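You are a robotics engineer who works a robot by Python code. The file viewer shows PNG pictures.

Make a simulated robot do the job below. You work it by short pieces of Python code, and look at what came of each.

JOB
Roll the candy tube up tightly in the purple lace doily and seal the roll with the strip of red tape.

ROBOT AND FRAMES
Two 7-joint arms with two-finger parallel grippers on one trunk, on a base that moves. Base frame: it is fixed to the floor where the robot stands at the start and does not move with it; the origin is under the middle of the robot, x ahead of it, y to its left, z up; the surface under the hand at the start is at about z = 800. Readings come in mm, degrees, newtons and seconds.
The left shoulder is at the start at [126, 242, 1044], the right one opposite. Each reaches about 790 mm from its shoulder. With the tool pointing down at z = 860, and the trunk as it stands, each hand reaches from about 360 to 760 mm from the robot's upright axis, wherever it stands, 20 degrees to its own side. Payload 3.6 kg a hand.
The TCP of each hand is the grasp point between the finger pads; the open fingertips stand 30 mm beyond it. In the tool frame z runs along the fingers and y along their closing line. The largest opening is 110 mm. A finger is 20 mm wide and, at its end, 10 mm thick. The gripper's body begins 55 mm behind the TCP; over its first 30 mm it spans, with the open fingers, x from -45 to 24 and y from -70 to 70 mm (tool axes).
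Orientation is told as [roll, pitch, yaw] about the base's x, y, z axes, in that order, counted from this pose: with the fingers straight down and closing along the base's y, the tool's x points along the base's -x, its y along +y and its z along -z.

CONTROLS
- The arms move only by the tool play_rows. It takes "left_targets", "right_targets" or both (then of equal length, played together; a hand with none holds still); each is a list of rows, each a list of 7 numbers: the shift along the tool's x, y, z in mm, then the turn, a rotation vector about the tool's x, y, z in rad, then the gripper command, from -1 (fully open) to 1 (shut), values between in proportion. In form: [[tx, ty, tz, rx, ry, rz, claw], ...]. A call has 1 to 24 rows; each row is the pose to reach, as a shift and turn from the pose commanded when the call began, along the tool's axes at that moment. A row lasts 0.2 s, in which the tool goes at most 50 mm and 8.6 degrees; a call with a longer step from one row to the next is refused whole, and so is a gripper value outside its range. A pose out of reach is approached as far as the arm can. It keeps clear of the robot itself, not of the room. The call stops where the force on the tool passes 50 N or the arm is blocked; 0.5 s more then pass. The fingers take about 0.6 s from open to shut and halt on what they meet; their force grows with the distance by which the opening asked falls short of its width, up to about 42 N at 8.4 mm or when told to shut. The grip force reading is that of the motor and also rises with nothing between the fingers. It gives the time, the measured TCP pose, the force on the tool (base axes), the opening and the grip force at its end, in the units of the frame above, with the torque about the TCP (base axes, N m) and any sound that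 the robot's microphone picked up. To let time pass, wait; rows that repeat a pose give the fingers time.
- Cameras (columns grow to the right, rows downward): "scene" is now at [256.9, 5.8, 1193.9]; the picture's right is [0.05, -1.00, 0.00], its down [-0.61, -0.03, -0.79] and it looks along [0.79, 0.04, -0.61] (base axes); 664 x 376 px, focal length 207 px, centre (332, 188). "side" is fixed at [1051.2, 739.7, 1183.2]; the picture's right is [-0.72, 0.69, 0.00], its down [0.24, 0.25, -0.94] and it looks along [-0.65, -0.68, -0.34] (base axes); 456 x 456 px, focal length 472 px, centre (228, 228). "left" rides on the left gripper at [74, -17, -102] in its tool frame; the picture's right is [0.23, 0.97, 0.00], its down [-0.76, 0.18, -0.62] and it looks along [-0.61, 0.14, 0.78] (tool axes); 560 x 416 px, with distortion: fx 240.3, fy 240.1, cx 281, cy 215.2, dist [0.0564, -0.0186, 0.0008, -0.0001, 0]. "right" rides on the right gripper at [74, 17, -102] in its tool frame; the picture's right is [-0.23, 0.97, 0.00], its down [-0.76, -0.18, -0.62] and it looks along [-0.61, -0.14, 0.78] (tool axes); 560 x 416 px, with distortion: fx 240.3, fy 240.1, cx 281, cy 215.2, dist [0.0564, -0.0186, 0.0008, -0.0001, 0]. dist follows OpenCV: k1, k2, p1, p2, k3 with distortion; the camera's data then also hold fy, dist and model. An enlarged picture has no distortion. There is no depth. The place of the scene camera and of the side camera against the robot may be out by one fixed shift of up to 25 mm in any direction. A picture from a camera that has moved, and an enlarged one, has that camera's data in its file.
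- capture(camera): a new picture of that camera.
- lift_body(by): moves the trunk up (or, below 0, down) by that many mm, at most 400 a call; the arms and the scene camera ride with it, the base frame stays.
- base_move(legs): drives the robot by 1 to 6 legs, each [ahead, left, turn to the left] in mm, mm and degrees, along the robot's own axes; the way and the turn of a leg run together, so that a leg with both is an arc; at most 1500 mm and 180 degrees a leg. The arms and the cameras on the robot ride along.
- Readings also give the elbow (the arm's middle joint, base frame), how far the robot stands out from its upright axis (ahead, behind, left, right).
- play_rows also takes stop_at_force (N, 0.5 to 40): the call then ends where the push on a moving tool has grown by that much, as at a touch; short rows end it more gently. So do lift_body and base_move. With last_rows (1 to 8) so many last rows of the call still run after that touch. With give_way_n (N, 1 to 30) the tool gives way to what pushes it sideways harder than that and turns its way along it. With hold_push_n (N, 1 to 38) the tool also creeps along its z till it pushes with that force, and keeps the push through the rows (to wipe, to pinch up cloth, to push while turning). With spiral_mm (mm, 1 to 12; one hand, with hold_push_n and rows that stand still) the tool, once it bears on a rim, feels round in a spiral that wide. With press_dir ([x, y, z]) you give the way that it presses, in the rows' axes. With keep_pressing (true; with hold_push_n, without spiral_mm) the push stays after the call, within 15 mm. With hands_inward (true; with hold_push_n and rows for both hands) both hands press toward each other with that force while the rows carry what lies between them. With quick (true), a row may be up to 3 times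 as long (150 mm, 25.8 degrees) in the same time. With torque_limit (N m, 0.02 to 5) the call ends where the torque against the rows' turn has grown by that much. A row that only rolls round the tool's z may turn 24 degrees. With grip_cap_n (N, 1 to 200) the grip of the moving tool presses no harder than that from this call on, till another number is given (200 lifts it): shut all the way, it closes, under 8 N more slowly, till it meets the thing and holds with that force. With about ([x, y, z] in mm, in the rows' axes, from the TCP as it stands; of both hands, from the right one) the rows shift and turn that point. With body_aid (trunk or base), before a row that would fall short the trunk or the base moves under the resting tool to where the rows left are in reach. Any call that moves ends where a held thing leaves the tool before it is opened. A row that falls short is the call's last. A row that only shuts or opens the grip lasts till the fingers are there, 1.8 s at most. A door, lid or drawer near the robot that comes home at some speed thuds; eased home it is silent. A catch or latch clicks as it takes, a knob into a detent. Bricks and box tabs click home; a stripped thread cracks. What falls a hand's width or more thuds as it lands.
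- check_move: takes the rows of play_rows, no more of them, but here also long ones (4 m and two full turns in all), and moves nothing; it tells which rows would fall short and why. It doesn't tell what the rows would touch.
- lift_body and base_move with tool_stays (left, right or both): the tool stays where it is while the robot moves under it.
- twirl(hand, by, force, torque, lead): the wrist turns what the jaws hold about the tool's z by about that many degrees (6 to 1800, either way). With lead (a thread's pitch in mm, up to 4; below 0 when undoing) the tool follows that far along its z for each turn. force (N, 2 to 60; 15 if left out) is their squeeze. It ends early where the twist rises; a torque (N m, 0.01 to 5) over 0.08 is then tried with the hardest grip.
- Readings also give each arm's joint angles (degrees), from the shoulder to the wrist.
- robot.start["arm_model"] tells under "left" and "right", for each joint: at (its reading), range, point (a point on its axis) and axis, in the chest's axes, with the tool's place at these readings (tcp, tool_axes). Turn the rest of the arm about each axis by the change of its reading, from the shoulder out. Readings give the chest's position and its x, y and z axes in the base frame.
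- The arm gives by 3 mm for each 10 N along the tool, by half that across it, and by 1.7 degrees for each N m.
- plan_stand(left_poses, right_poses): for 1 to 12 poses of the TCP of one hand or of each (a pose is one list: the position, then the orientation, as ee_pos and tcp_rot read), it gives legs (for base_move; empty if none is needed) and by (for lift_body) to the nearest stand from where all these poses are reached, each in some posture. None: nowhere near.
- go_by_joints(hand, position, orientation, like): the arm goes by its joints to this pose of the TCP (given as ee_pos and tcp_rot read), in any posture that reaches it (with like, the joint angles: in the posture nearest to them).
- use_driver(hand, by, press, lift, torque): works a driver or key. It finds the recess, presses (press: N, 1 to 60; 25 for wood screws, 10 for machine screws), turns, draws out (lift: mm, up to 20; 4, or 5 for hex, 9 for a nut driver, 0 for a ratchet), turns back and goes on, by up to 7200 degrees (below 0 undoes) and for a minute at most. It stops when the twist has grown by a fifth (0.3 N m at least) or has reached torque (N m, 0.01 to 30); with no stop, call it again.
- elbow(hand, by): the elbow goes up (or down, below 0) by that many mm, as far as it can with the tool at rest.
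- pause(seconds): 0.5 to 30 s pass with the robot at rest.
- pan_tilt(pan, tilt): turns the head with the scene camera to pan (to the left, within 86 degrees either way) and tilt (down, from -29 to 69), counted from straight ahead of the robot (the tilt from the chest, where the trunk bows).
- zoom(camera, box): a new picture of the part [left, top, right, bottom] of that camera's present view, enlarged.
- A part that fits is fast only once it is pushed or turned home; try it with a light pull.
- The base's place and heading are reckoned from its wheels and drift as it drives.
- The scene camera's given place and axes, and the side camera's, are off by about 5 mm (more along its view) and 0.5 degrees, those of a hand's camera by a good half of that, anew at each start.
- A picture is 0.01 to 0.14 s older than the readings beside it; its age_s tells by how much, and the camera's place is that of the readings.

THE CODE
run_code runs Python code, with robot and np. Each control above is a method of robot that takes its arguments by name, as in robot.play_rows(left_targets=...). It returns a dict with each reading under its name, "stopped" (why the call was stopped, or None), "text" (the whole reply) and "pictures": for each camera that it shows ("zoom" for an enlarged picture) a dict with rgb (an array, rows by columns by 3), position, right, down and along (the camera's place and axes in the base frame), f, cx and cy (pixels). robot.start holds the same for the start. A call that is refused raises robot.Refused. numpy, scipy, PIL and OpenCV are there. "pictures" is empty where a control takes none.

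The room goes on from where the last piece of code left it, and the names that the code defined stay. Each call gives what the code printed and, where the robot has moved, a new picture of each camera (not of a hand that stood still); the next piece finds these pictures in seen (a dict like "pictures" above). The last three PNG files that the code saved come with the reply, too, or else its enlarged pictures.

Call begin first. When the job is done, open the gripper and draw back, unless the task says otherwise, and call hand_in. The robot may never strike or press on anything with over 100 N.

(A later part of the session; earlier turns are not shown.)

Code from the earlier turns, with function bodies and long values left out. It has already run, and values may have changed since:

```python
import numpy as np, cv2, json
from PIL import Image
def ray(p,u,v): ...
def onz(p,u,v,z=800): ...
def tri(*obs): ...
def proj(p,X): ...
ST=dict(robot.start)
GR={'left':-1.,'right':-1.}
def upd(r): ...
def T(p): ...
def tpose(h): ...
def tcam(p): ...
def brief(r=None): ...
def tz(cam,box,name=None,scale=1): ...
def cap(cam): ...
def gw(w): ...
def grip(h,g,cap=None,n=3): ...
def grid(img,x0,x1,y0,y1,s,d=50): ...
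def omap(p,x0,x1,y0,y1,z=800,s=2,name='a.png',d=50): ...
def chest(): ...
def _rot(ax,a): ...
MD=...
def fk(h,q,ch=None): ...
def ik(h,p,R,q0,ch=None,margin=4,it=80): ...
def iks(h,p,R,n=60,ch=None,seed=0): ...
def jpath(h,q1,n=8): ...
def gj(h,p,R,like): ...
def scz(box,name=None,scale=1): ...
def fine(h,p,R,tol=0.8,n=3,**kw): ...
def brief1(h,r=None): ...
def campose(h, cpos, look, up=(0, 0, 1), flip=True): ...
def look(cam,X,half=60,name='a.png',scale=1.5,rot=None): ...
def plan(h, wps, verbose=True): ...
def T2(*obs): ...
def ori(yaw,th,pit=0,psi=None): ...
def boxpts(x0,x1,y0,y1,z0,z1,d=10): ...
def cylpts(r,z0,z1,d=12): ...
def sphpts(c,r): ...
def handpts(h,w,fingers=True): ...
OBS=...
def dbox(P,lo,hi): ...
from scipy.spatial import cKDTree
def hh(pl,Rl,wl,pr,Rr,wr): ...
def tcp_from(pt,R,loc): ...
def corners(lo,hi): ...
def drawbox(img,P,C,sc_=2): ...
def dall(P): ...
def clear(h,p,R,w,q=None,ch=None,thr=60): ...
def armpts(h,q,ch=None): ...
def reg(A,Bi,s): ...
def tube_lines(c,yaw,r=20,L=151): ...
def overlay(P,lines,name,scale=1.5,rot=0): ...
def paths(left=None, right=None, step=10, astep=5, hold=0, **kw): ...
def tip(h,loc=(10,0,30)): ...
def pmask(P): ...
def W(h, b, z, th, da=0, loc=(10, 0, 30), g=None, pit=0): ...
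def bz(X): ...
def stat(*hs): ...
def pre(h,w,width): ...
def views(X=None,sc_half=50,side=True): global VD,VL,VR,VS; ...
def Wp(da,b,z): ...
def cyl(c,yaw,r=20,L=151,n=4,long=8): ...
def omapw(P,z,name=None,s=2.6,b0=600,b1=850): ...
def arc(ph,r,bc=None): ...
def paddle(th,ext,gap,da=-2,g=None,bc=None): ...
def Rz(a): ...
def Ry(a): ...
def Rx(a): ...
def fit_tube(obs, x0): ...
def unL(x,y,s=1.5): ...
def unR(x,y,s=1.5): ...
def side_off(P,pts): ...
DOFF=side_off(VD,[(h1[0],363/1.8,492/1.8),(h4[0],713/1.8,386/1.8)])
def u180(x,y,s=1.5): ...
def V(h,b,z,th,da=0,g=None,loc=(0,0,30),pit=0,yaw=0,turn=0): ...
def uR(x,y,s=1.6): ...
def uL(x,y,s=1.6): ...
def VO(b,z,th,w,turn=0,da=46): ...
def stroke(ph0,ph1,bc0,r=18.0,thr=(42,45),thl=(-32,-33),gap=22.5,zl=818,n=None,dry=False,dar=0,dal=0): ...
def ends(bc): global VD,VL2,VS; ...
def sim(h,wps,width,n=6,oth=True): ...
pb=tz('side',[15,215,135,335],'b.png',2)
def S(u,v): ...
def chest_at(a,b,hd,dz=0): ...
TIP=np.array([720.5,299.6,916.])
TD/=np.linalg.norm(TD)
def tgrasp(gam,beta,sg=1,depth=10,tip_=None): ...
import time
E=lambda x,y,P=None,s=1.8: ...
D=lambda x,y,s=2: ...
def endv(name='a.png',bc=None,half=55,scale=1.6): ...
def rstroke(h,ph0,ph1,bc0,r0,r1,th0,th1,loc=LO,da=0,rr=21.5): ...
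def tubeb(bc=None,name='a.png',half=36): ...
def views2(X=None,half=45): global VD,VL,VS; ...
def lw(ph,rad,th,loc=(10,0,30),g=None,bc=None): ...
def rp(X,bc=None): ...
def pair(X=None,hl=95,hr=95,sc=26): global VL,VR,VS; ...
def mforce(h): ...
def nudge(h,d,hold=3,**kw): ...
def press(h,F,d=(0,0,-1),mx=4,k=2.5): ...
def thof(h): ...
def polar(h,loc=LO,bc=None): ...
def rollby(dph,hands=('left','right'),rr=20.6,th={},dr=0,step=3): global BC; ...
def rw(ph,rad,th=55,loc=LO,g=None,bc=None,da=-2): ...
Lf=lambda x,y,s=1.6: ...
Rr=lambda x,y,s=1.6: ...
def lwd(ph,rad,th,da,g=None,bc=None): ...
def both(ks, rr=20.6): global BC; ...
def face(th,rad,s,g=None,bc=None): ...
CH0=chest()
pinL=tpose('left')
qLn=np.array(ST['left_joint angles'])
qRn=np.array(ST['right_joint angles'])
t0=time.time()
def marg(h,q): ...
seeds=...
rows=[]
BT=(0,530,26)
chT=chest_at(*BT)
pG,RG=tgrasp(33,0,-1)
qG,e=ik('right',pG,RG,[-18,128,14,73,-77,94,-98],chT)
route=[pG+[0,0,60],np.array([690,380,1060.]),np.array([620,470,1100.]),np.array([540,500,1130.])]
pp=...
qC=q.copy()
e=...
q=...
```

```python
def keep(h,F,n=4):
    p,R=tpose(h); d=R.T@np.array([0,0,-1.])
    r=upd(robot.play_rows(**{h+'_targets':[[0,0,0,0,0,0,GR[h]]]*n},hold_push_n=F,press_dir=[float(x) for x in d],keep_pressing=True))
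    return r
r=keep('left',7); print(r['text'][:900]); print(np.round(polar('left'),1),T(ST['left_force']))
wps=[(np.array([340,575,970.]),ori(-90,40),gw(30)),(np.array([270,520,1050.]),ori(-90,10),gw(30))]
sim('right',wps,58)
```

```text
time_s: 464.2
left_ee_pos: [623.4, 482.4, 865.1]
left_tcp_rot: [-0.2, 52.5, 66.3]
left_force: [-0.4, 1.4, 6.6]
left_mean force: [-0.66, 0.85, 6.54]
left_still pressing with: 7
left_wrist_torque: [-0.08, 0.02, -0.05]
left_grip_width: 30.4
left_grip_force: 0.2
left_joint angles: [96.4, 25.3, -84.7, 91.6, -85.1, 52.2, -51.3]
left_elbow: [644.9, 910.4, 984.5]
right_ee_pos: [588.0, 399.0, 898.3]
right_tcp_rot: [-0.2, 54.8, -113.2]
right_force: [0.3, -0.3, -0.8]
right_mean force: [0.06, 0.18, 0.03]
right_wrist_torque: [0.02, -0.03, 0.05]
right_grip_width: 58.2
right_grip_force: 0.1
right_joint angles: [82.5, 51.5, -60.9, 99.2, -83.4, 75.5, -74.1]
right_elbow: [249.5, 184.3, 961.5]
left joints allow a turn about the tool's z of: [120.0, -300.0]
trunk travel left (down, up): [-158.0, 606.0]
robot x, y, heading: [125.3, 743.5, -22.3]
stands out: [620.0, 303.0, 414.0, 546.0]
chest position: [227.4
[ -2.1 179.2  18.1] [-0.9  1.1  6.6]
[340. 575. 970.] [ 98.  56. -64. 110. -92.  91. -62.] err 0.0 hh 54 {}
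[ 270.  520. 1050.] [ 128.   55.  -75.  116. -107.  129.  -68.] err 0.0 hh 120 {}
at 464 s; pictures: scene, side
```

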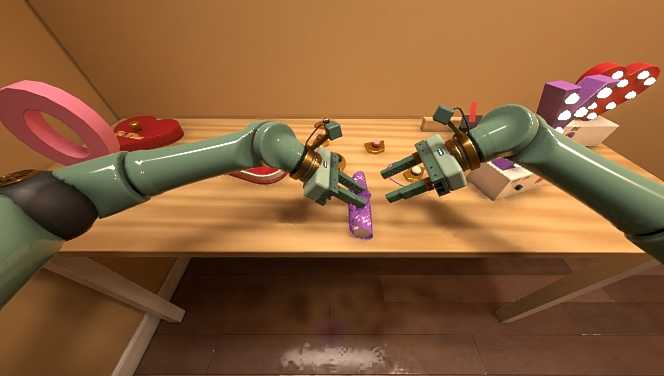

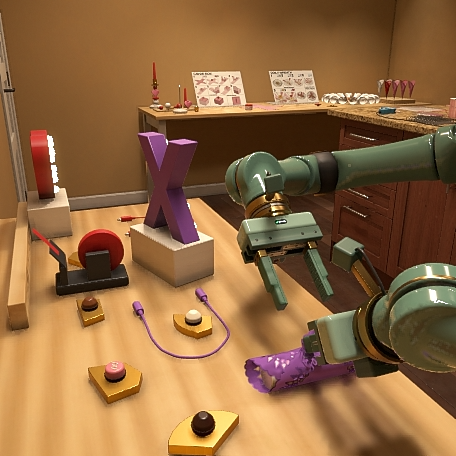

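```python
wps=[(np.array([340,575,970.]),ori(-90,40),gw(30)),(np.array([300,540,1070.]),ori(-90,25),gw(30))]
r=paths(right=wps,step=20,astep=6,hold=1); stat(); print([l for l in r['text'].split('\n') if 'pressing' in l])
qRn=np.array(ST['right_joint angles'])
qC2,e=ik('right',np.array([540,480,1125.]),RG,[-8,134,42,92,-85,118,-70],chT); print(qC2.round(),e)
for t in np.linspace(0,1,9):
    q=qRn+(qC2-qRn)*t; p,R,pts,_=fk('right',q); print(q.round(),p.round(),'el',pts[3].round(),clear('right',p,R,30,q,thr=140),round(hh(*pinL,30,p,R,30)))
for t in np.linspace(0,1,6):
    bp=np.array([-172.6,734,0.5])*(1-t)+np.array(BT)*t; ch=chest_at(*bp); p,R,pts,_=fk('right',qC2,ch); print(clear('right',p,R,30,qC2,ch,thr=150),end=' ')
```

```text
t 467.4 stop None
 left: +x corner=[ -2.2 656.4 854.8] -x corner=[ -2.1 668.6 838.9] th=-52.5 F=[-1.3  0.4  7. ] w=30.4 gf=0.1 q=[ 96  25 -85  92 -85  52 -51] {}
 right: +x corner=[ -87.5  560.3 1046.9] -x corner=[ -87.4  542.2 1038.4] th=25.2 F=[-0.2  0.1 -0.5] w=29.8 gf=0.0 q=[120  55 -67 109 -99 118 -66] {}
 hands apart 166
['left_still pressing with: 7']
[ -3. 137.  45.  96. -83. 122. -70.] 0.00026339767746355695
[120.  55. -67. 109. -99. 118. -66.] [ 299.  540. 1071.] el [ 153.  256. 1095.] {} 166
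[105.  65. -53. 107. -97. 119. -66.] [ 303.  478. 1057.] el [ 112.  223. 1050.] {'Xlet': 102} 218
[ 90.  75. -39. 105. -95. 119. -67.] [ 293.  412. 1045.] el [  59.  198. 1031.] {'Xlet': 86} 284
[ 74.  86. -25. 104. -93. 120. -67.] [ 273.  353. 1045.] el [   5.  185. 1041.] {'Xlet': 116} 337
[ 59.  96. -11. 102. -91. 120. -68.] [ 251.  313. 1062.] el [ -35.  184. 1078.] {} 381
[ 43. 106.   3. 101. -89. 121. -68.] [ 240.  302. 1092.] el [ -52.  195. 1131.] {} 407
[ 28. 116.  17.  99. -87. 121. -69.] [ 248.  324. 1122.] el [ -38.  219. 1187.] {} 394
[ 12. 127.  31.  98. -85. 122. -69.] [ 270.  377. 1136.] el [   3.  253. 1234.] {} 347
[ -3. 137.  45.  96. -83. 122. -70.] [ 293.  456. 1125.] el [  64.  297. 1258.] {} 272
{} {'Xlet': 118} {'Xlet': 100} {'Xlet': 90} {'Xlet': 98} {'Xlet': 97}
at 467 s; pictures: scene, right, side
```

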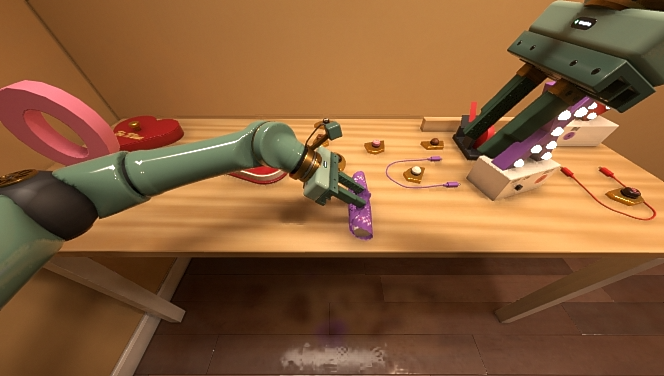

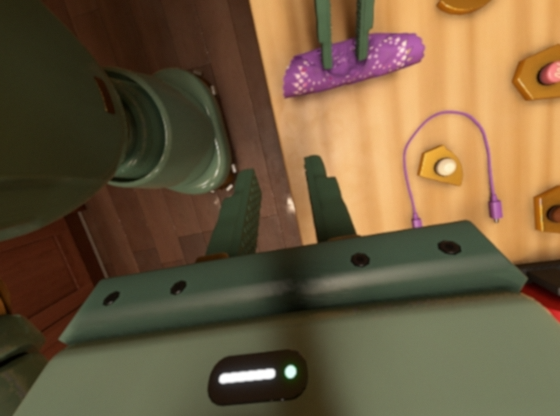

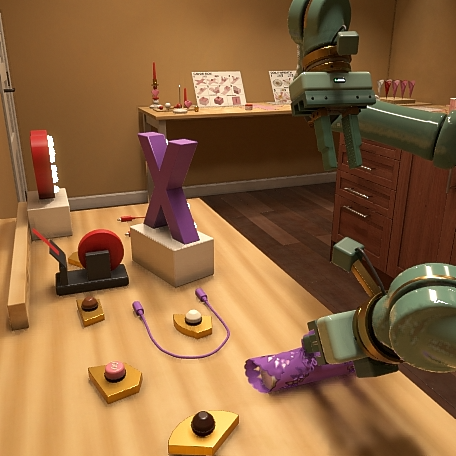

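```python
p,R,_,_=fk('right',qC2); r=gj('right',p,R,qC2); print([l for l in r['text'].split('\n') if 'pressing' in l]); stat()
REF=cap('left'); REFp=tpose('left')
def bpose():
    x,y,hd=ST['robot x, y, heading']; q=T([x,y,0]); return np.array([q[0],q[1],hd+22.8])
def leg_to(tgt):
    a,b,hd=bpose(); d=np.array([tgt[0]-a,tgt[1]-b,0]); dh=tgt[2]-hd
    # the way and the turn run together: take the chord in the mean heading
    v=Rz(-(hd+dh/2))@d; k=1 if abs(dh)<1e-3 else np.radians(dh/2)/np.sin(np.radians(dh/2))
    return [float(v[0]*k),float(v[1]*k),float(dh)]
B0=bpose(); print(B0)
tg=B0+(np.array(BT)-B0)*0.12; lg=leg_to(tg); print(lg)
r=upd(robot.base_move(legs=[lg],tool_stays='left')); print(r['text'][:700]); print(bpose()); stat('left')
def drift(name='a.png'):
    P=cap('left'); A=np.asarray(REF['rgb']).astype(np.uint8); Bq=np.asarray(P['rgb']).astype(np.uint8)
    im=Image.fromarray(np.hstack([A[:300],Bq[:300]])); im.resize((int(im.width*1.15),int(im.height*1.15)),Image.LANCZOS).save(name); return P
P=drift()
```

```text
t=471.4 stop=None
 left: p=[387.9 685.6 866.2] r=[-0.2 52.5 89.1] F=[-0.9  0.2  7. ] w=30.5 gf=0.1 q=[ 97  25 -85  92 -85  52 -51]
 right: p=[ 292.7  456.2 1124.6] r=[  -3.7    0.7 -115.7] F=[-0.6  0.6 -0.3] w=29.8 gf=0.0 q=[ -1 138  42  96 -81 120 -70]
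['left_still pressing with: 7']
t 471.4 stop None
 left: +x corner=[ -2.  655.7 855.9] -x corner=[ -1.9 667.9 840. ] th=-52.5 F=[-0.9  0.2  7. ] w=30.5 gf=0.1 q=[ 97  25 -85  92 -85  52 -51] {}
 right: +x corner=[ -93.1  465.9 1094.8] -x corner=[-101.7  447.8 1094.5] th=2.2 F=[-0.6  0.6 -0.3] w=29.8 gf=0.0 q=[ -1 138  42  96 -81 120 -70] {}
 hands apart 271
[-172.6  734.     0.5]
[19.83538093364306, -25.196660964183923, 3.06]
time_s: 472.7
left_ee_pos: [623.8, 482.7, 866.3]
left_tcp_rot: [-0.1, 52.4, 66.8]
left_force: [-0.2, 1.4, 6.4]
left_still pressing with: 7
left_wrist_torque: [-0.14, 0.02, 0.0]
left_grip_width: 30.5
left_grip_force: 0.1
left_joint angles: [96.6, 26.0, -85.4, 95.6, -85.5, 51.9, -50.2]
left_elbow: [647.3, 907.6, 982.9]
right_ee_pos: [479.7, 295.3, 1124.8]
right_tcp_rot: [-3.7, 0.9, -135.5]
right_force: [0.6, 0.1, 0.4]
right_wrist_torque: [0.02, -0.04, -0.03]
right_grip_width: 29.8
right_grip_force: 0.1
right_joint angles: [-0.9, 138.2, 41.8, 96.2, -80.7, 120.1, -69.8]
right_elbow: [206.8, 227.6, 1262.0]
trunk travel left (down, up): [-157.0, 606.0]
robot x, y, heading: [137.8, 713.0, -19.1]
st
[-149.3  710.7    3.7]
t 472.7 stop None
 left: +x corner=[ -1.7 656.8 855.9] -x corner=[ -1.7 669.  840.1] th=-52.4 F=[-0.7  1.2  6.4] w=30.5 gf=0.1 q=[ 97  26 -85  96 -86  52 -50] {}
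 hands apart 260
at 473 s; pictures: scene, right, side, a.png
```

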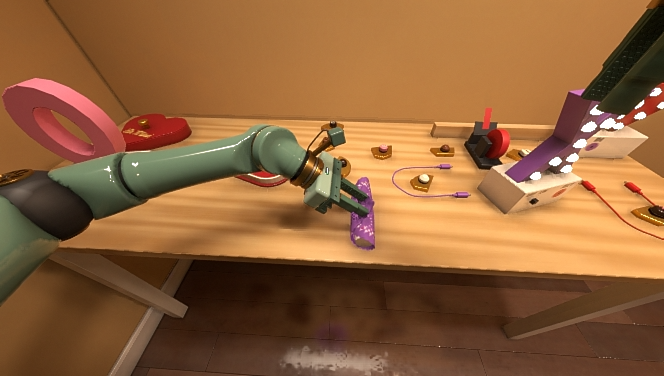

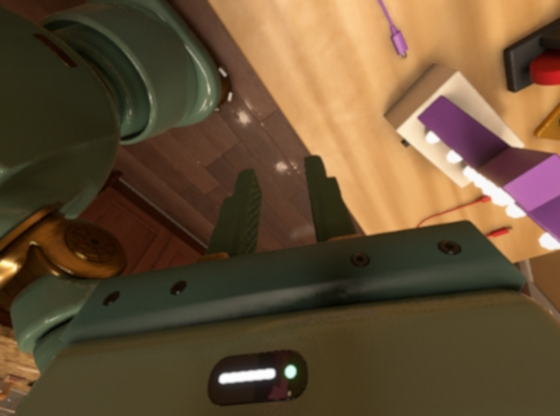

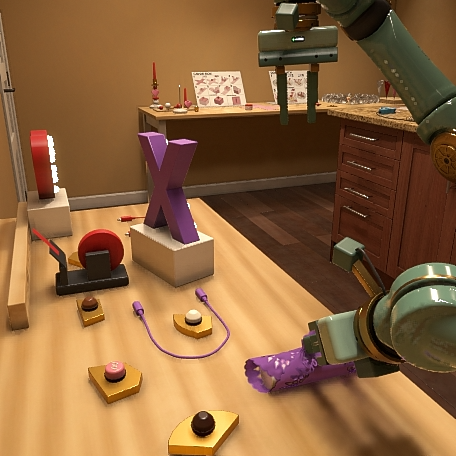

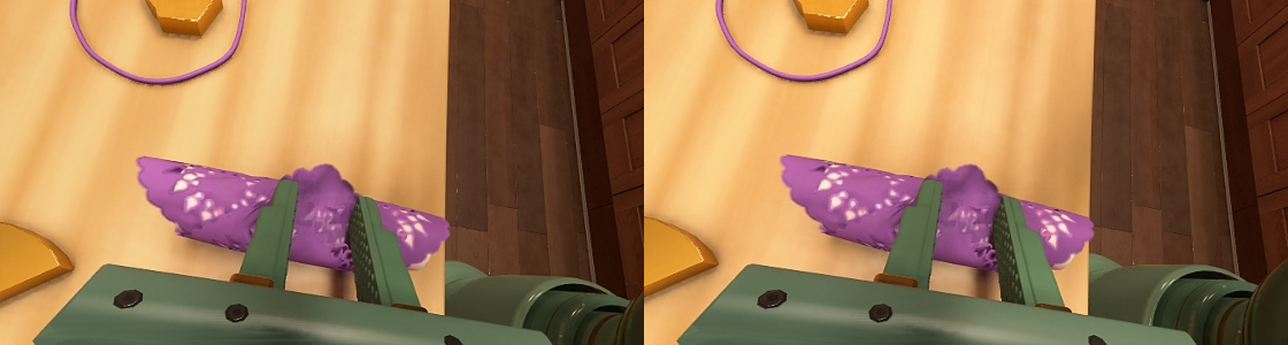

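```python
REFT=REF if abs(REF['position'][1]-720)<80 else tcam(REF)
print(REFT['position'])
def track(P,pts=((178,28),(130,68),(60,235),(200,45)),rad=16,srch=22):
    A=cv2.cvtColor(np.asarray(REF['rgb']).astype(np.uint8),cv2.COLOR_RGB2LAB).astype(np.float32); Bq=cv2.cvtColor(np.asarray(P['rgb']).astype(np.uint8),cv2.COLOR_RGB2LAB).astype(np.float32)
    out=[]
    for u,v in pts:
        t=A[max(0,v-rad):v+rad,u-rad:u+rad]; v0=max(0,v-rad-srch); u0=max(0,u-rad-srch); S_=Bq[v0:v+rad+srch,u0:u+rad+srch]
        m=cv2.matchTemplate(S_,t,cv2.TM_CCOEFF_NORMED); m=cv2.resize(m,None,fx=5,fy=5,interpolation=cv2.INTER_CUBIC); _,mx,_,l=cv2.minMaxLoc(m)
        du=(l[0]-2)/5+u0-(u-rad); dv=(l[1]-2)/5+v0-max(0,v-rad)
        out.append(((onz(REFT,u,v,803)-onz(REFT,u+du,v+dv,803))[:2].round(1).tolist(),round(mx,2)))
    return out
def rolltrack(P): return track(P,pts=((128,146),(380,200)),rad=14,srch=12)
print(track(P),rolltrack(P))
for f in(0.4,0.7):
    tg=B0+(np.array(BT)-B0)*f; r=upd(robot.base_move(legs=[leg_to(tg)],tool_stays='left'))
    P=drift(); print(r['stopped'],bpose(),T(ST['left_force']),'pressing' in r['text'],track(P),rolltrack(P))
    tr=track(P)
    if r['stopped'] or np.abs(tr[0][0]).max()>8: break
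stat()
```

```text
[406.2 722.4 986.2]
[([0.7, 2.9], 0.99), ([1.0, 2.9], 0.99), ([-0.3, 2.5], 0.95), ([0.8, 2.9], 1.0)] [([-0.1, 1.0], 0.99), ([0.2, 0.2], 0.98)]
None [-106.1  652.8   10.4] [ 0.2 -0.4  7.8] True [([0.7, 2.2], 0.98), ([1.3, 2.0], 0.99), ([-0.2, 1.7], 0.95), ([0.5, 1.9], 0.99)] [([-0.0, 0.7], 0.99), ([0.2, 0.2], 0.95)]
None [-50.9 589.2  18.2] [0.7 0.2 7.1] True [([-0.1, 3.5], 0.95), ([-0.4, 3.0], 0.98), ([-0.5, 2.3], 0.95), ([0.3, 3.8], 0.98)] [([-0.6, 0.8], 0.99), ([-0.2, 0.9], 0.94)]
t 477.2 stop None
 left: +x corner=[ -1.3 654.7 856.4] -x corner=[ -1.3 667.  840.6] th=-52.1 F=[0.7 0.2 7.1] w=30.5 gf=0.1 q=[ 96  30 -86 109 -84  56 -58] {}
 right: +x corner=[  89.1  479.8 1095.2] -x corner=[  86.5  460.  1094.9] th=1.3 F=[-0.3 -1.2  0.2] w=29.8 gf=0.0 q=[ -1 138  42  96 -81 120 -70] {}
 hands apart 238
at 477 s; pictures: scene, right, side, a.png
```

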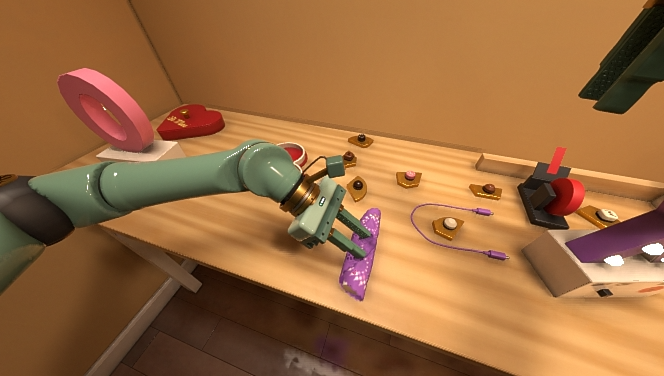

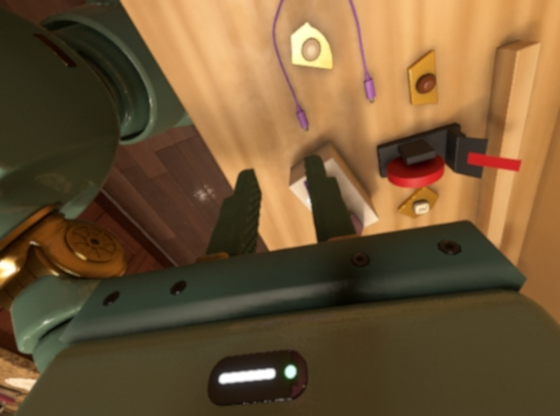

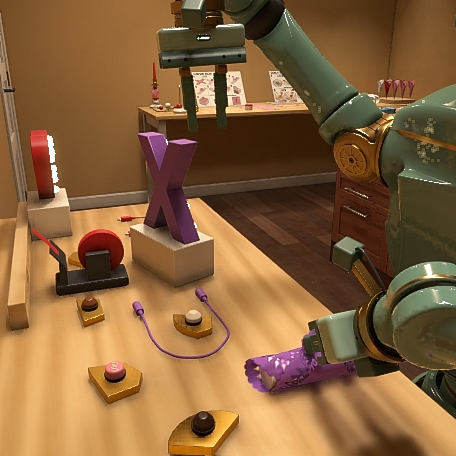

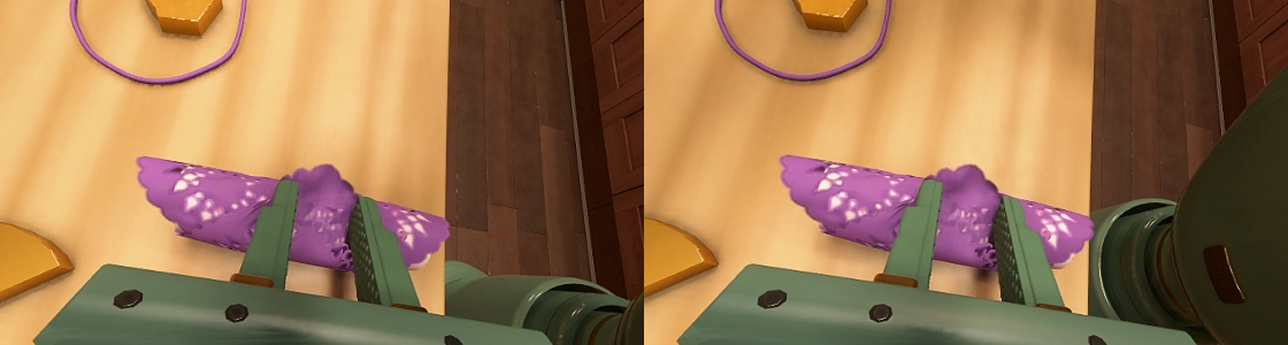

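```python
r=upd(robot.base_move(legs=[leg_to(np.array(BT,float))],tool_stays='left'))
P=drift('c.png'); print(r['stopped'],bpose(),T(ST['left_force']),'pressing' in r['text'],track(P),rolltrack(P)); stat()
TR1=look('right',TIP+TD*25,45,'a.png',1.6,rot=0)
TS1=look('scene',TIP+TD*25,32,'b.png',1.3)
print(proj(TR1,[TIP,TIP+TD*59])*1.6,proj(TS1,[TIP,TIP+TD*59])*1.3)
```

```text
None [  3.6 530.8  26.1] [0.6 0.7 8.2] True [([-0.6, 1.5], 0.99), ([0.2, 1.0], 0.99), ([-0.2, 0.2], 0.99), ([-0.4, 1.3], 0.99)] [([-0.3, 0.3], 1.0), ([-0.2, 0.5], 0.92)]
t 479.4 stop None
 left: +x corner=[ -0.2 655.1 856. ] -x corner=[ -0.2 667.4 840.2] th=-52.1 F=[0.6 0.7 8.2] w=30.5 gf=0.0 q=[ 95  31 -86 112 -81  61 -66] {}
 right: +x corner=[ 149.2  491.8 1095.6] -x corner=[ 149.3  471.8 1095.3] th=0.7 F=[-0.1  0.5  0.2] w=29.8 gf=0.0 q=[ -1 138  42  96 -81 120 -70] {}
 hands apart 248
[[609.9 392.8]
 [262.7 257.3]] [[525.7  75.3]
 [309.2 467.7]]
at 479 s; pictures: scene, right, side, c.png, a.png, b.png
```

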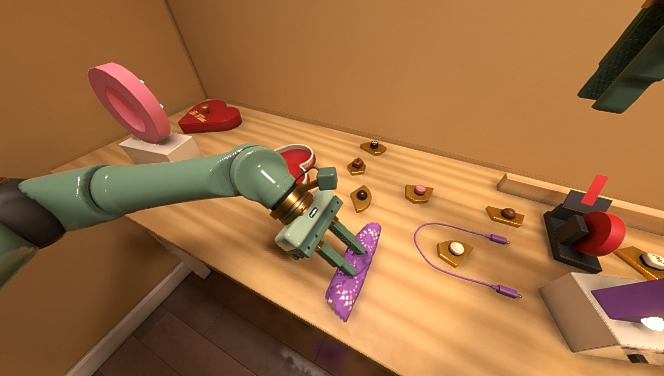

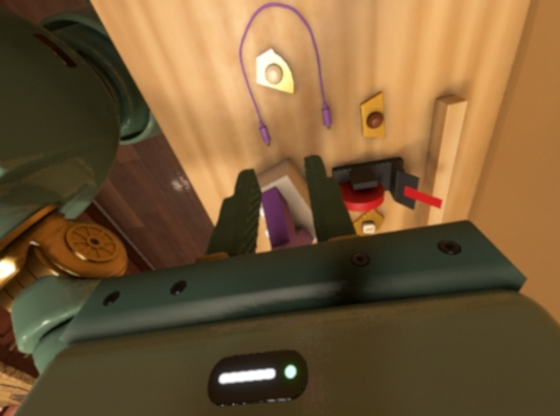

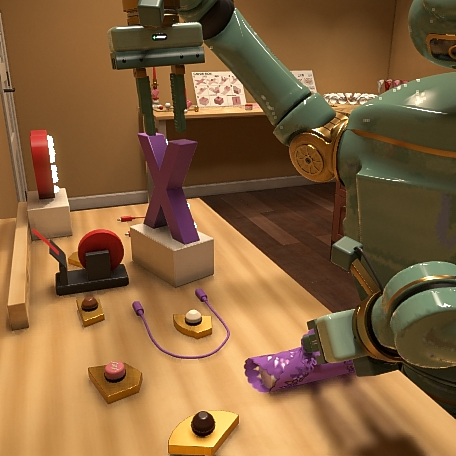

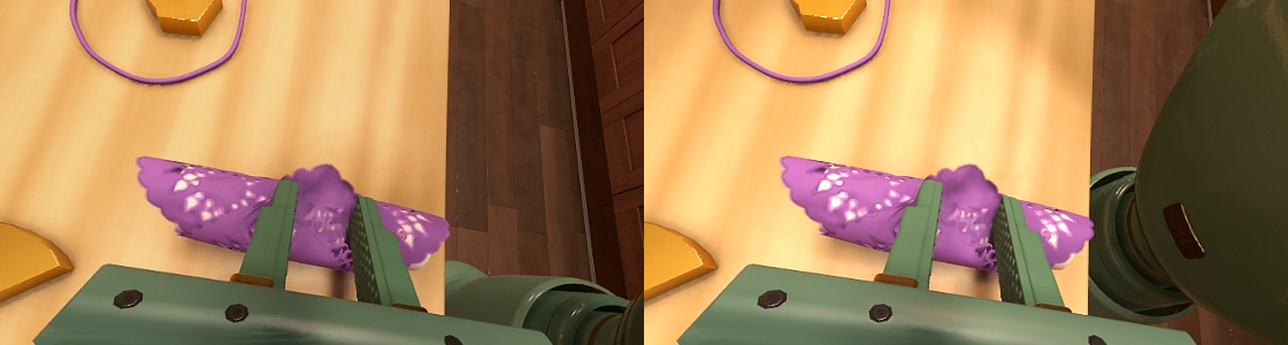

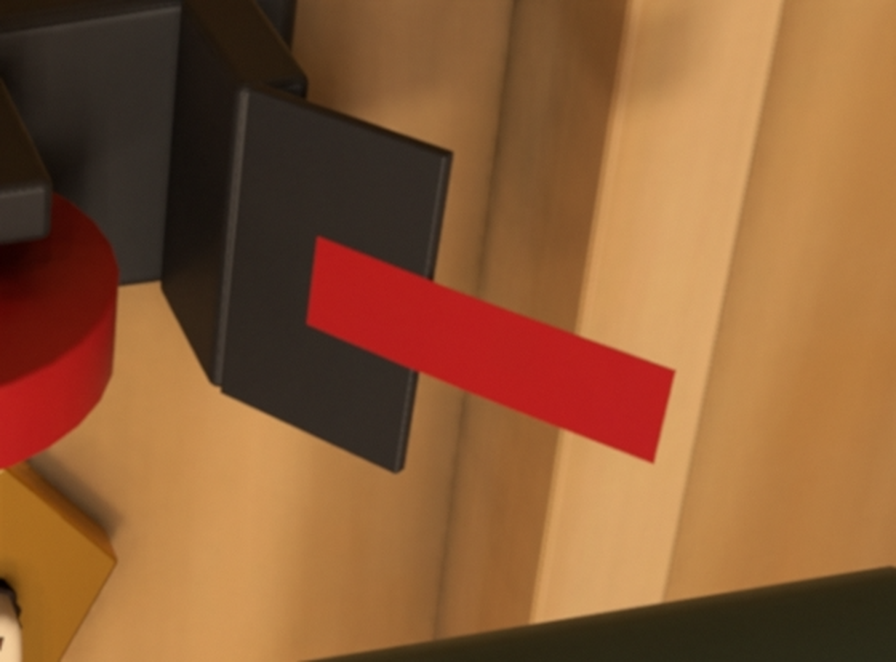

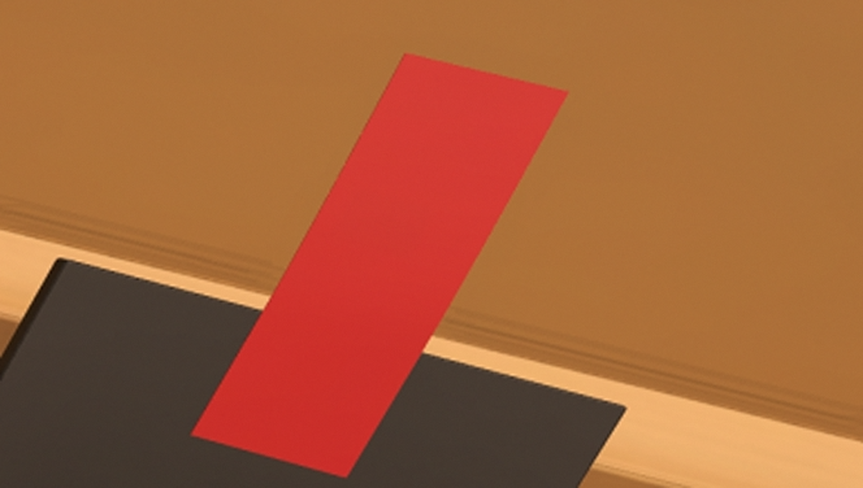

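```python
A_=lambda x,y:(TR1,x/1.6,y/1.6); S_=lambda x,y:(TS1,x/1.3,y/1.3); Dp=lambda x,y:(pb,x/2,y/2)
C={}
for n,a_,s_,d_ in [('tipL',(675,371),(405,54),(134,127)),('tipR',(653,463),(569,92),(137,99)),('rootL',(317,236),(191,435),(333,304)),('rootR',(306,324),(346,477),(332,277)),('plateL',(447,153),(65,259),(263,288)),('plateR',(400,471),(627,407),(268,185))]:
    C[n]=tri(A_(*a_),Dp(*d_))[0]; print(n,tri(A_(*a_),S_(*s_)),tri(A_(*a_),Dp(*d_)))
PR=look('right',TIP,280,'a.png',1.8,rot=0)
PRf=tcam(seen['right'])
print('back edge',[onz(PRf,u,v,800).round() for u,v in[(530,5),(505,120),(482,215)]])
print('rail',[onz(PRf,u,v,850).round() for u,v in[(443,98),(466,102)]])
PD=tz('side',[0,90,240,330],'b.png',2)
```

```text
tipL (array([732.1, 301.3, 910.1]), [3.1, 3.1]) (array([723.9, 306.1, 918.3]), [3.6, 3.6])
tipR (array([731.6, 283.6, 910.2]), [3.0, 3.0]) (array([723.1, 289.6, 919. ]), [3.5, 3.5])
rootL (array([695.9, 302.8, 862.7]), [3.4, 3.4]) (array([688.8, 306.3, 870.8]), [3.8, 3.8])
rootR (array([695.4, 285.2, 863. ]), [3.5, 3.5]) (array([688.4, 288.4, 870.4]), [3.9, 3.9])
plateL (array([708.6, 325.4, 878.3]), [3.0, 3.0]) (array([702. , 328.1, 885.3]), [3.3, 3.3])
plateR (array([707.7, 261.4, 878. ]), [3.1, 3.1]) (array([699.6, 267.7, 887.3]), [4.0, 4.0])
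back edge [array([841., 499., 800.]), array([854., 353., 800.]), array([870., 155., 800.])]
rail [array([736., 425., 850.]), array([765., 413., 850.])]
at 479 s; pictures: a.png, b.png
```

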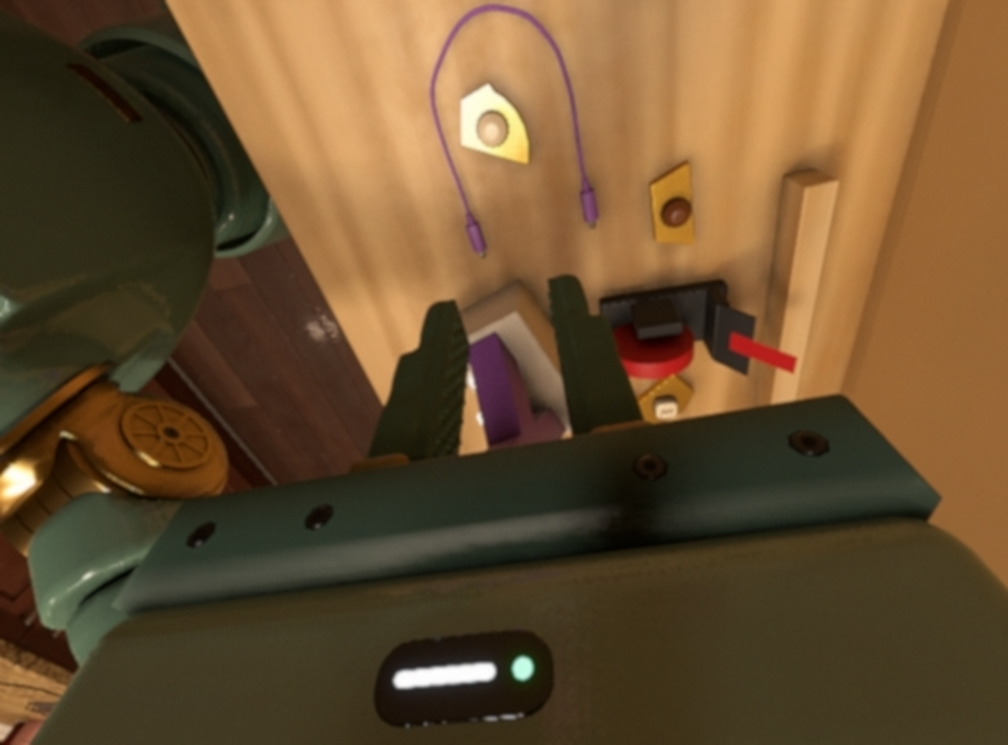

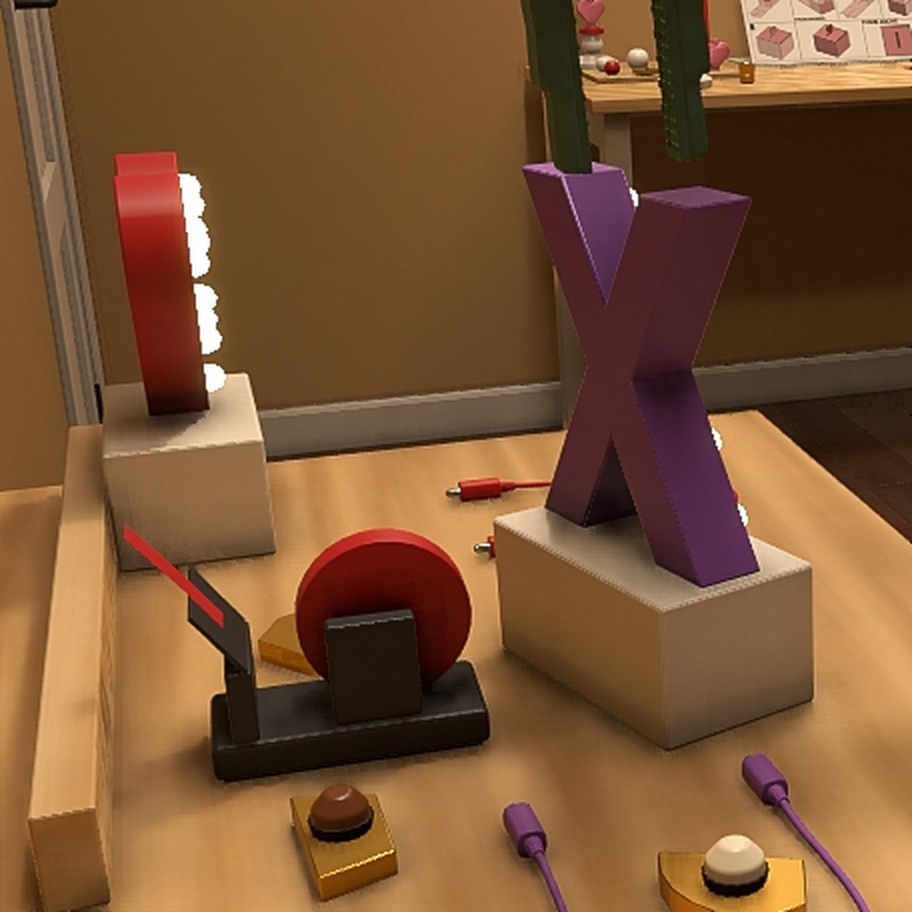

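```python
OBS['wall']=([840,-500,700],[1000,1600,2000])
TIP=np.array([726,296,914.]); pG,RG=tgrasp(33,0,-1)
wps=[(np.array([630,450,1100.]),RG,gw(44)),(np.array([700,370,1050.]),RG,None)]
sim('right',wps+[(pG+[0,0,55],RG)],44)
print(plan('right',[(w[0],w[1]) for w in wps]+[(pG+[0,0,55],RG),(pG,RG)]))
r=paths(right=wps,step=18,hold=2); stat()
T1=look('right',TIP+TD*20,70,'a.png',1.6,rot=0)
```

```text
[ 630.  450. 1100.] [-10. 139.  36.  80. -85. 119. -84.] err 0.0 hh 254 {}
[ 700.  370. 1050.] [-17. 135.  30.  68. -89. 116. -99.] err 0.0 hh 322 {}
[722. 296. 991.] [ -20.  127.   26.   65.  -91.  111. -105.] err 0.0 hh 403 {}
every row is in reach
True
t 482.7 stop None
 left: +x corner=[ -0.3 654.7 856. ] -x corner=[ -0.3 667.  840.3] th=-52.0 F=[-0.6  1.7  6. ] w=30.5 gf=0.1 q=[ 95  31 -86 112 -81  61 -66] {}
 right: +x corner=[ 311.4  382.1 1020.4] -x corner=[ 311.6  362.1 1020. ] th=1.2 F=[ 0.3 -0.6  0.4] w=44.0 gf=0.1 q=[-16 135  29  68 -88 116 -99] {}
 hands apart 394
at 483 s; pictures: scene, right, side, a.png
```

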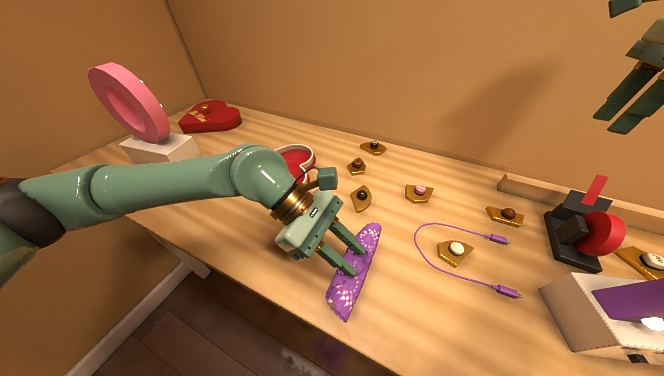

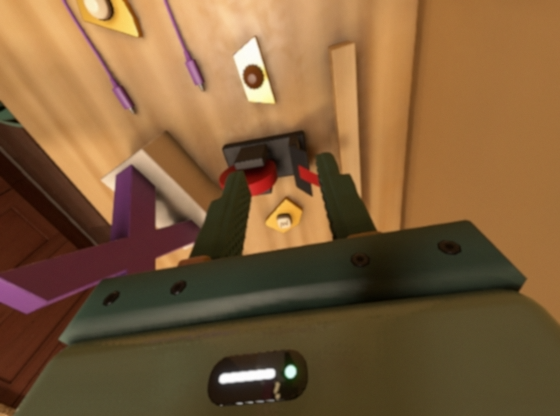

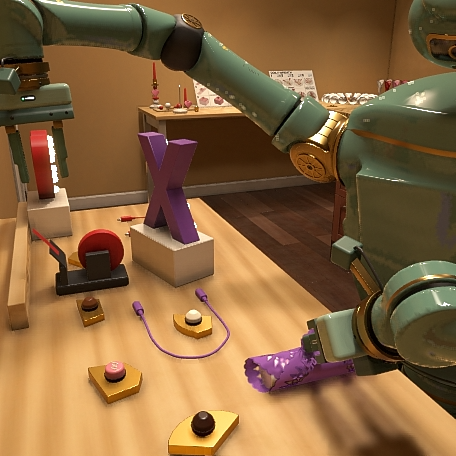

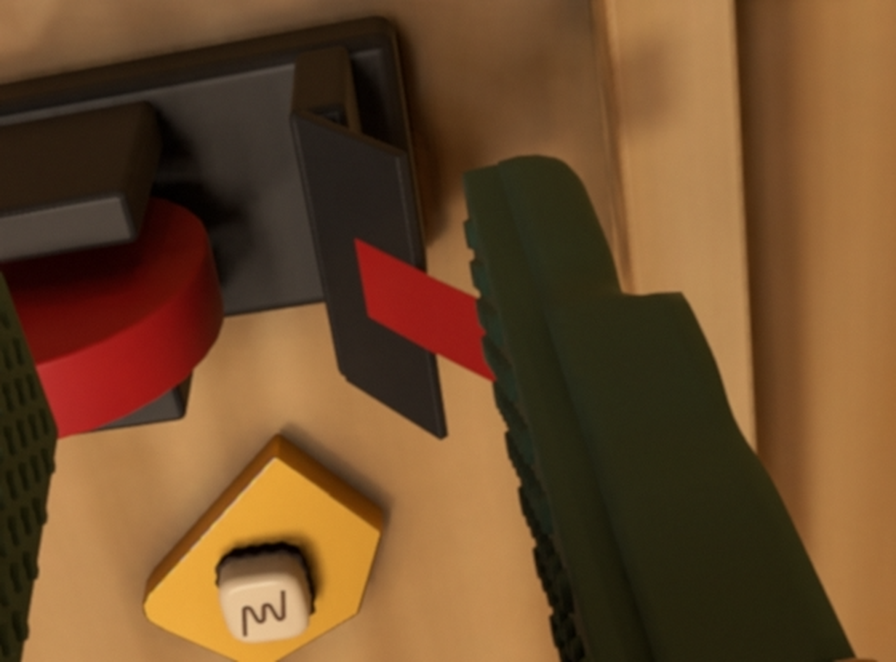

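```python
for gam in(20,25):
    p,R=tgrasp(gam,0,-1); print(gam,end=' '); pre('right',(p,R),30)
pG,RG=tgrasp(27,0,-1)
wps=[(pG+[-4,0,52],RG,None)]
sim('right',wps+[(pG,RG)],44)
print(plan('right',[(wps[0][0],RG),(pG,RG)]))
r=paths(right=wps,step=12,hold=2); stat('right')
T2=look('right',TIP+TD*20,80,'a.png',1.6,rot=0)
TS2=look('scene',TIP+[0,0,10],60,'b.png',1.3)
PD=tz('side',[0,175,120,295],'c.png',2); PD['position']=PD['position']+DOFF
```

```text
20 right [ -37.  134.   25.   48.  -84.  120. -120.] 0.0007 {'disp': 24, 'rail': 43, 'wall': 4, 'Xlet': 6}
25 right [ -32.  129.   27.   58.  -86.  112. -111.] 0.0002 {'disp': 23, 'rail': 45, 'wall': 22, 'Xlet': 19}
[721. 296. 988.] [ -25.  131.   24.   58.  -88.  117. -113.] err 0.0 hh 404 {'wall': 34, 'Xlet': 39}
[725. 296. 936.] [ -30.  128.   27.   61.  -87.  109. -107.] err 0.0 hh 447 {'wall': 30, 'Xlet': 23, 'disp': 23}
every row is in reach
True
t 485.3 stop None
 right: +x corner=[327.3 308.  957.8] -x corner=[327.3 288.  957.7] th=0.4 F=[ 0.8 -0.4  0.1] w=44.0 gf=0.0 q=[ -24  131   23   59  -87  117 -112] {}
 hands apart 453
at 485 s; pictures: scene, right, side, a.png, b.png, c.png
```

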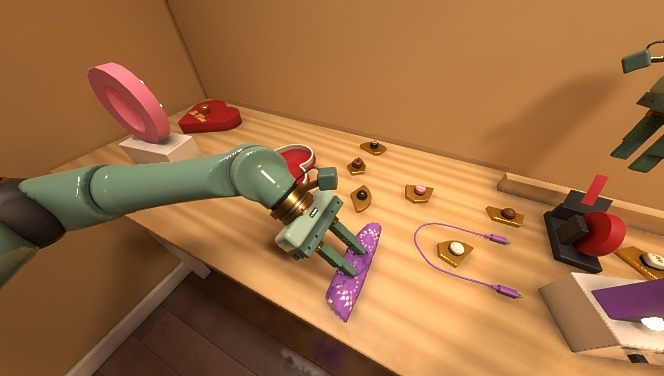

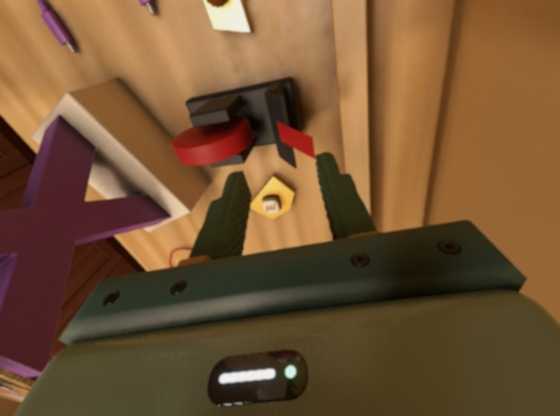

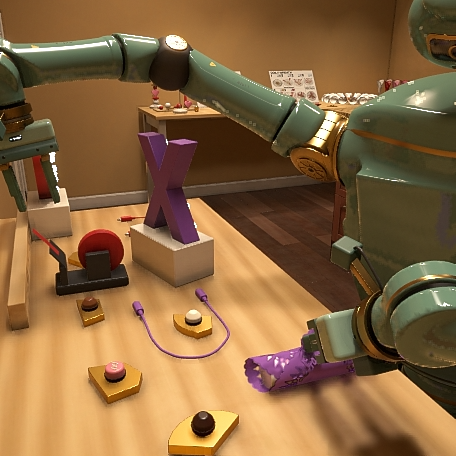

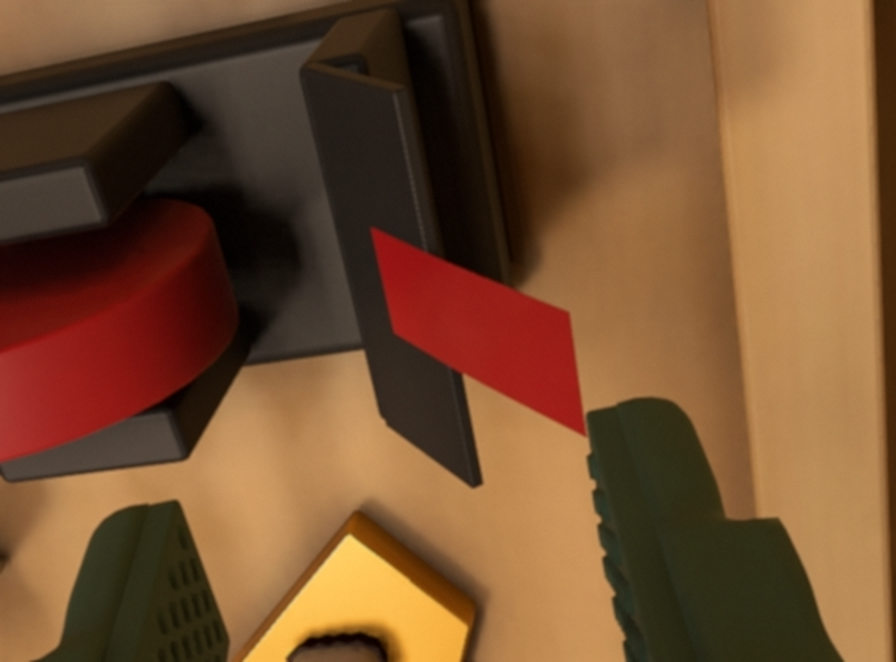

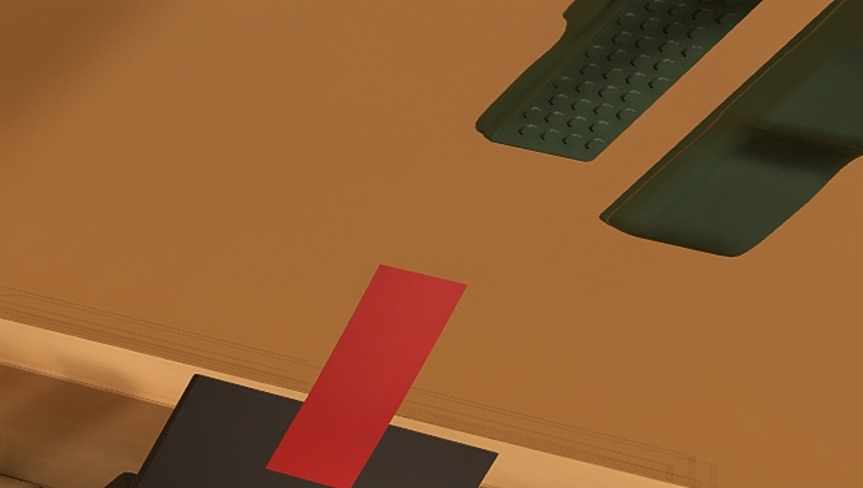

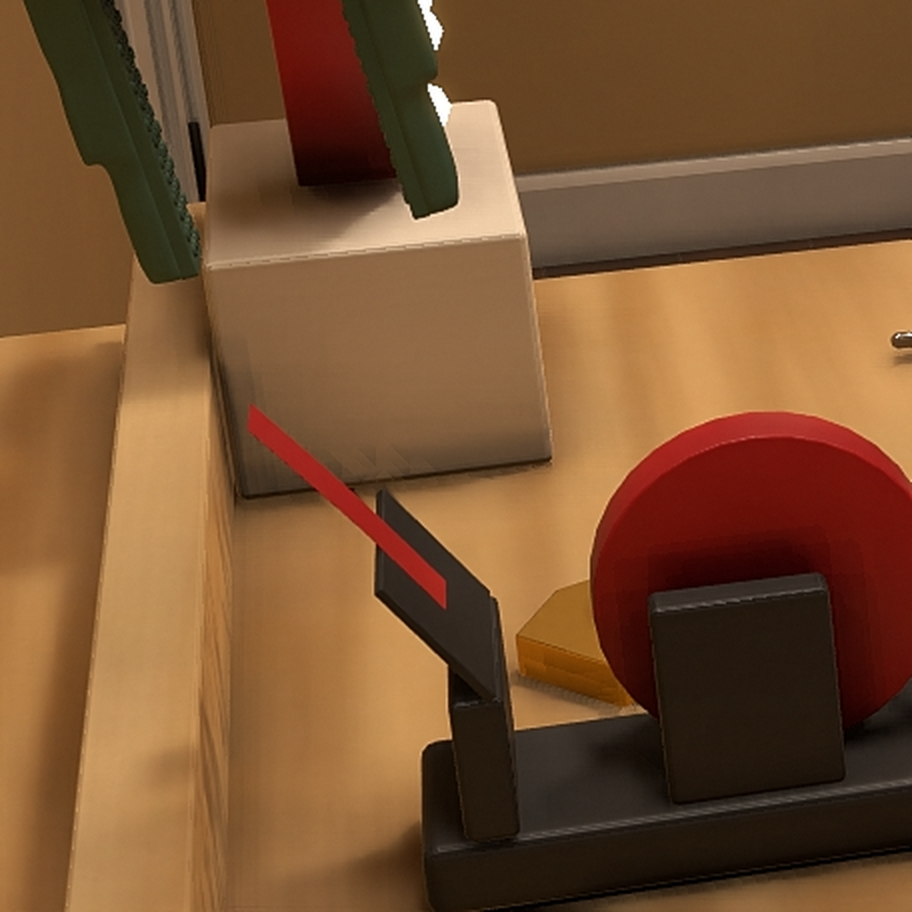

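```python
print(tpose('right')[1].round(2))
Fa=tip('right',(9,22,30)); Fb=tip('right',(-9,22,30)); Na=tip('right',(9,-22,30))
print('scene pred',proj(TS2,[Fa,Fb,Na])*1.3,'side pred',proj(PD,[Fa,Na])*2,'hand pred',proj(T2,[Fa,Na])*1.6)
def shifted(P,pts):
    Q=dict(P); d=np.zeros(3)
    for X,u,v in pts:
        o,dd=ray(P,u,v); e=X-o; d+=e-dd*(e@dd)
    Q['position']=P['position']+d/len(pts); print('shift',(d/len(pts)).round(1)); return Q
S2=shifted(TS2,[(Fa,490/1.3,140/1.3),(Fb,594/1.3,161/1.3)]); D2=shifted(PD,[(Fa,198/2,277/2),(Na,415/2,217/2)]); H2=shifted(T2,[(Fa,588/1.6,412/1.6),(Na,178/1.6,502/1.6)])
C={}
for n,h_,s_,d_ in [('tipL',(569,312),(380,265),(248,431)),('tipR',(585,436),(467,285),(251,404)),('rootL',(371,227),(266,467),(446,608))]:
    o=[(H2,h_[0]/1.6,h_[1]/1.6),(S2,s_[0]/1.3,s_[1]/1.3),(D2,d_[0]/2,d_[1]/2)]
    C[n]=tri(*o)[0]; print(n,tri(*o),tri(*o[1:])[0],tri(*o[:2])[0])
print(tri((T2,371/1.6,227/1.6),(T1,356/1.6,239/1.6),(TR1,317/1.6,236/1.6)),tri((T2,569/1.6,312/1.6),(TR1,675/1.6,371/1.6)))
```

```text
[[ 0.   1.  -0.2]
 [ 1.  -0.   0. ]
 [ 0.  -0.2 -1. ]]
scene pred [[531.7 117.4]
 [628.3 136.9]
 [645.4 190.2]] side pred [[143.1 271.8]
 [355.5 216.3]] hand pred [[566.2 427. ]
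 [168.9 512.2]]
shift [ 1.5 -2.4  6.9]
shift [11.3 -0.3  1.9]
shift [-1.7 -0.8  0.8]
tipL (array([732.3, 302.2, 916.7]), [0.5, 0.5, 0.1]) [732.2 302.8 916.8] [732.3 302.2 916.6]
tipR (array([731.7, 284.8, 916.9]), [0.4, 0.5, 0.1]) [731.6 285.3 917. ] [731.8 284.7 916.8]
rootL (array([697. , 303.3, 869.6]), [0.8, 0.9, 0.2]) [696.8 304.5 869.9] [697.1 303.3 869.4]
(array([696.3, 300.3, 862.6]), [1.2, 0.3, 1.4]) (array([732.4, 299.2, 910.5]), [1.3, 1.3])
at 485 s; pictures: none, as the robot has not moved
```

```python
TIP=np.array([732,293.5,916.8]); TD=np.array([-35.3,1.1,-47.1]); TD/=np.linalg.norm(TD); NT=np.array([-.8,0,.6])
pG,RG=tgrasp(27,0,-1,13); pG=pG+NT*3
wps=[(pG-RG[:,2]*25,RG,None),(pG,RG,None)]
sim('right',wps,44)
r=paths(right=wps,step=5,hold=2,stop_at_force=6); stat('right'); print(tpose('right')[0]-pG)
def tapeviews():
    global T2,TS2,PD
    X=tip('right',(0,0,40))
    T2=look('right',X,80,'a.png',1.6,rot=0); TS2=look('scene',X,50,'b.png',1.3)
    PD=tz('side',[0,175,120,295],'c.png',2); PD['position']=PD['position']+DOFF
tapeviews()
```

```text
[731. 293. 962.] [ -29.  131.   25.   56.  -86.  114. -113.] err 0.0 hh 453 {'wall': 24, 'Xlet': 28}
[727. 293. 938.] [ -30.  128.   26.   60.  -85.  109. -109.] err 0.0 hh 450 {'wall': 24, 'Xlet': 24, 'disp': 25}
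t 488.0 stop None
 right: +x corner=[334.4 303.4 908.2] -x corner=[334.3 283.4 907.8] th=1.2 F=[ 0.6  0.3 -0.3] w=44.0 gf=0.0 q=[ -31  127   28   60  -87  110 -108] {'Xlet': 23}
 hands apart 452
[ 0.1 -2.1 -0.2]
at 488 s; pictures: scene, right, side, a.png, b.png, c.png
```

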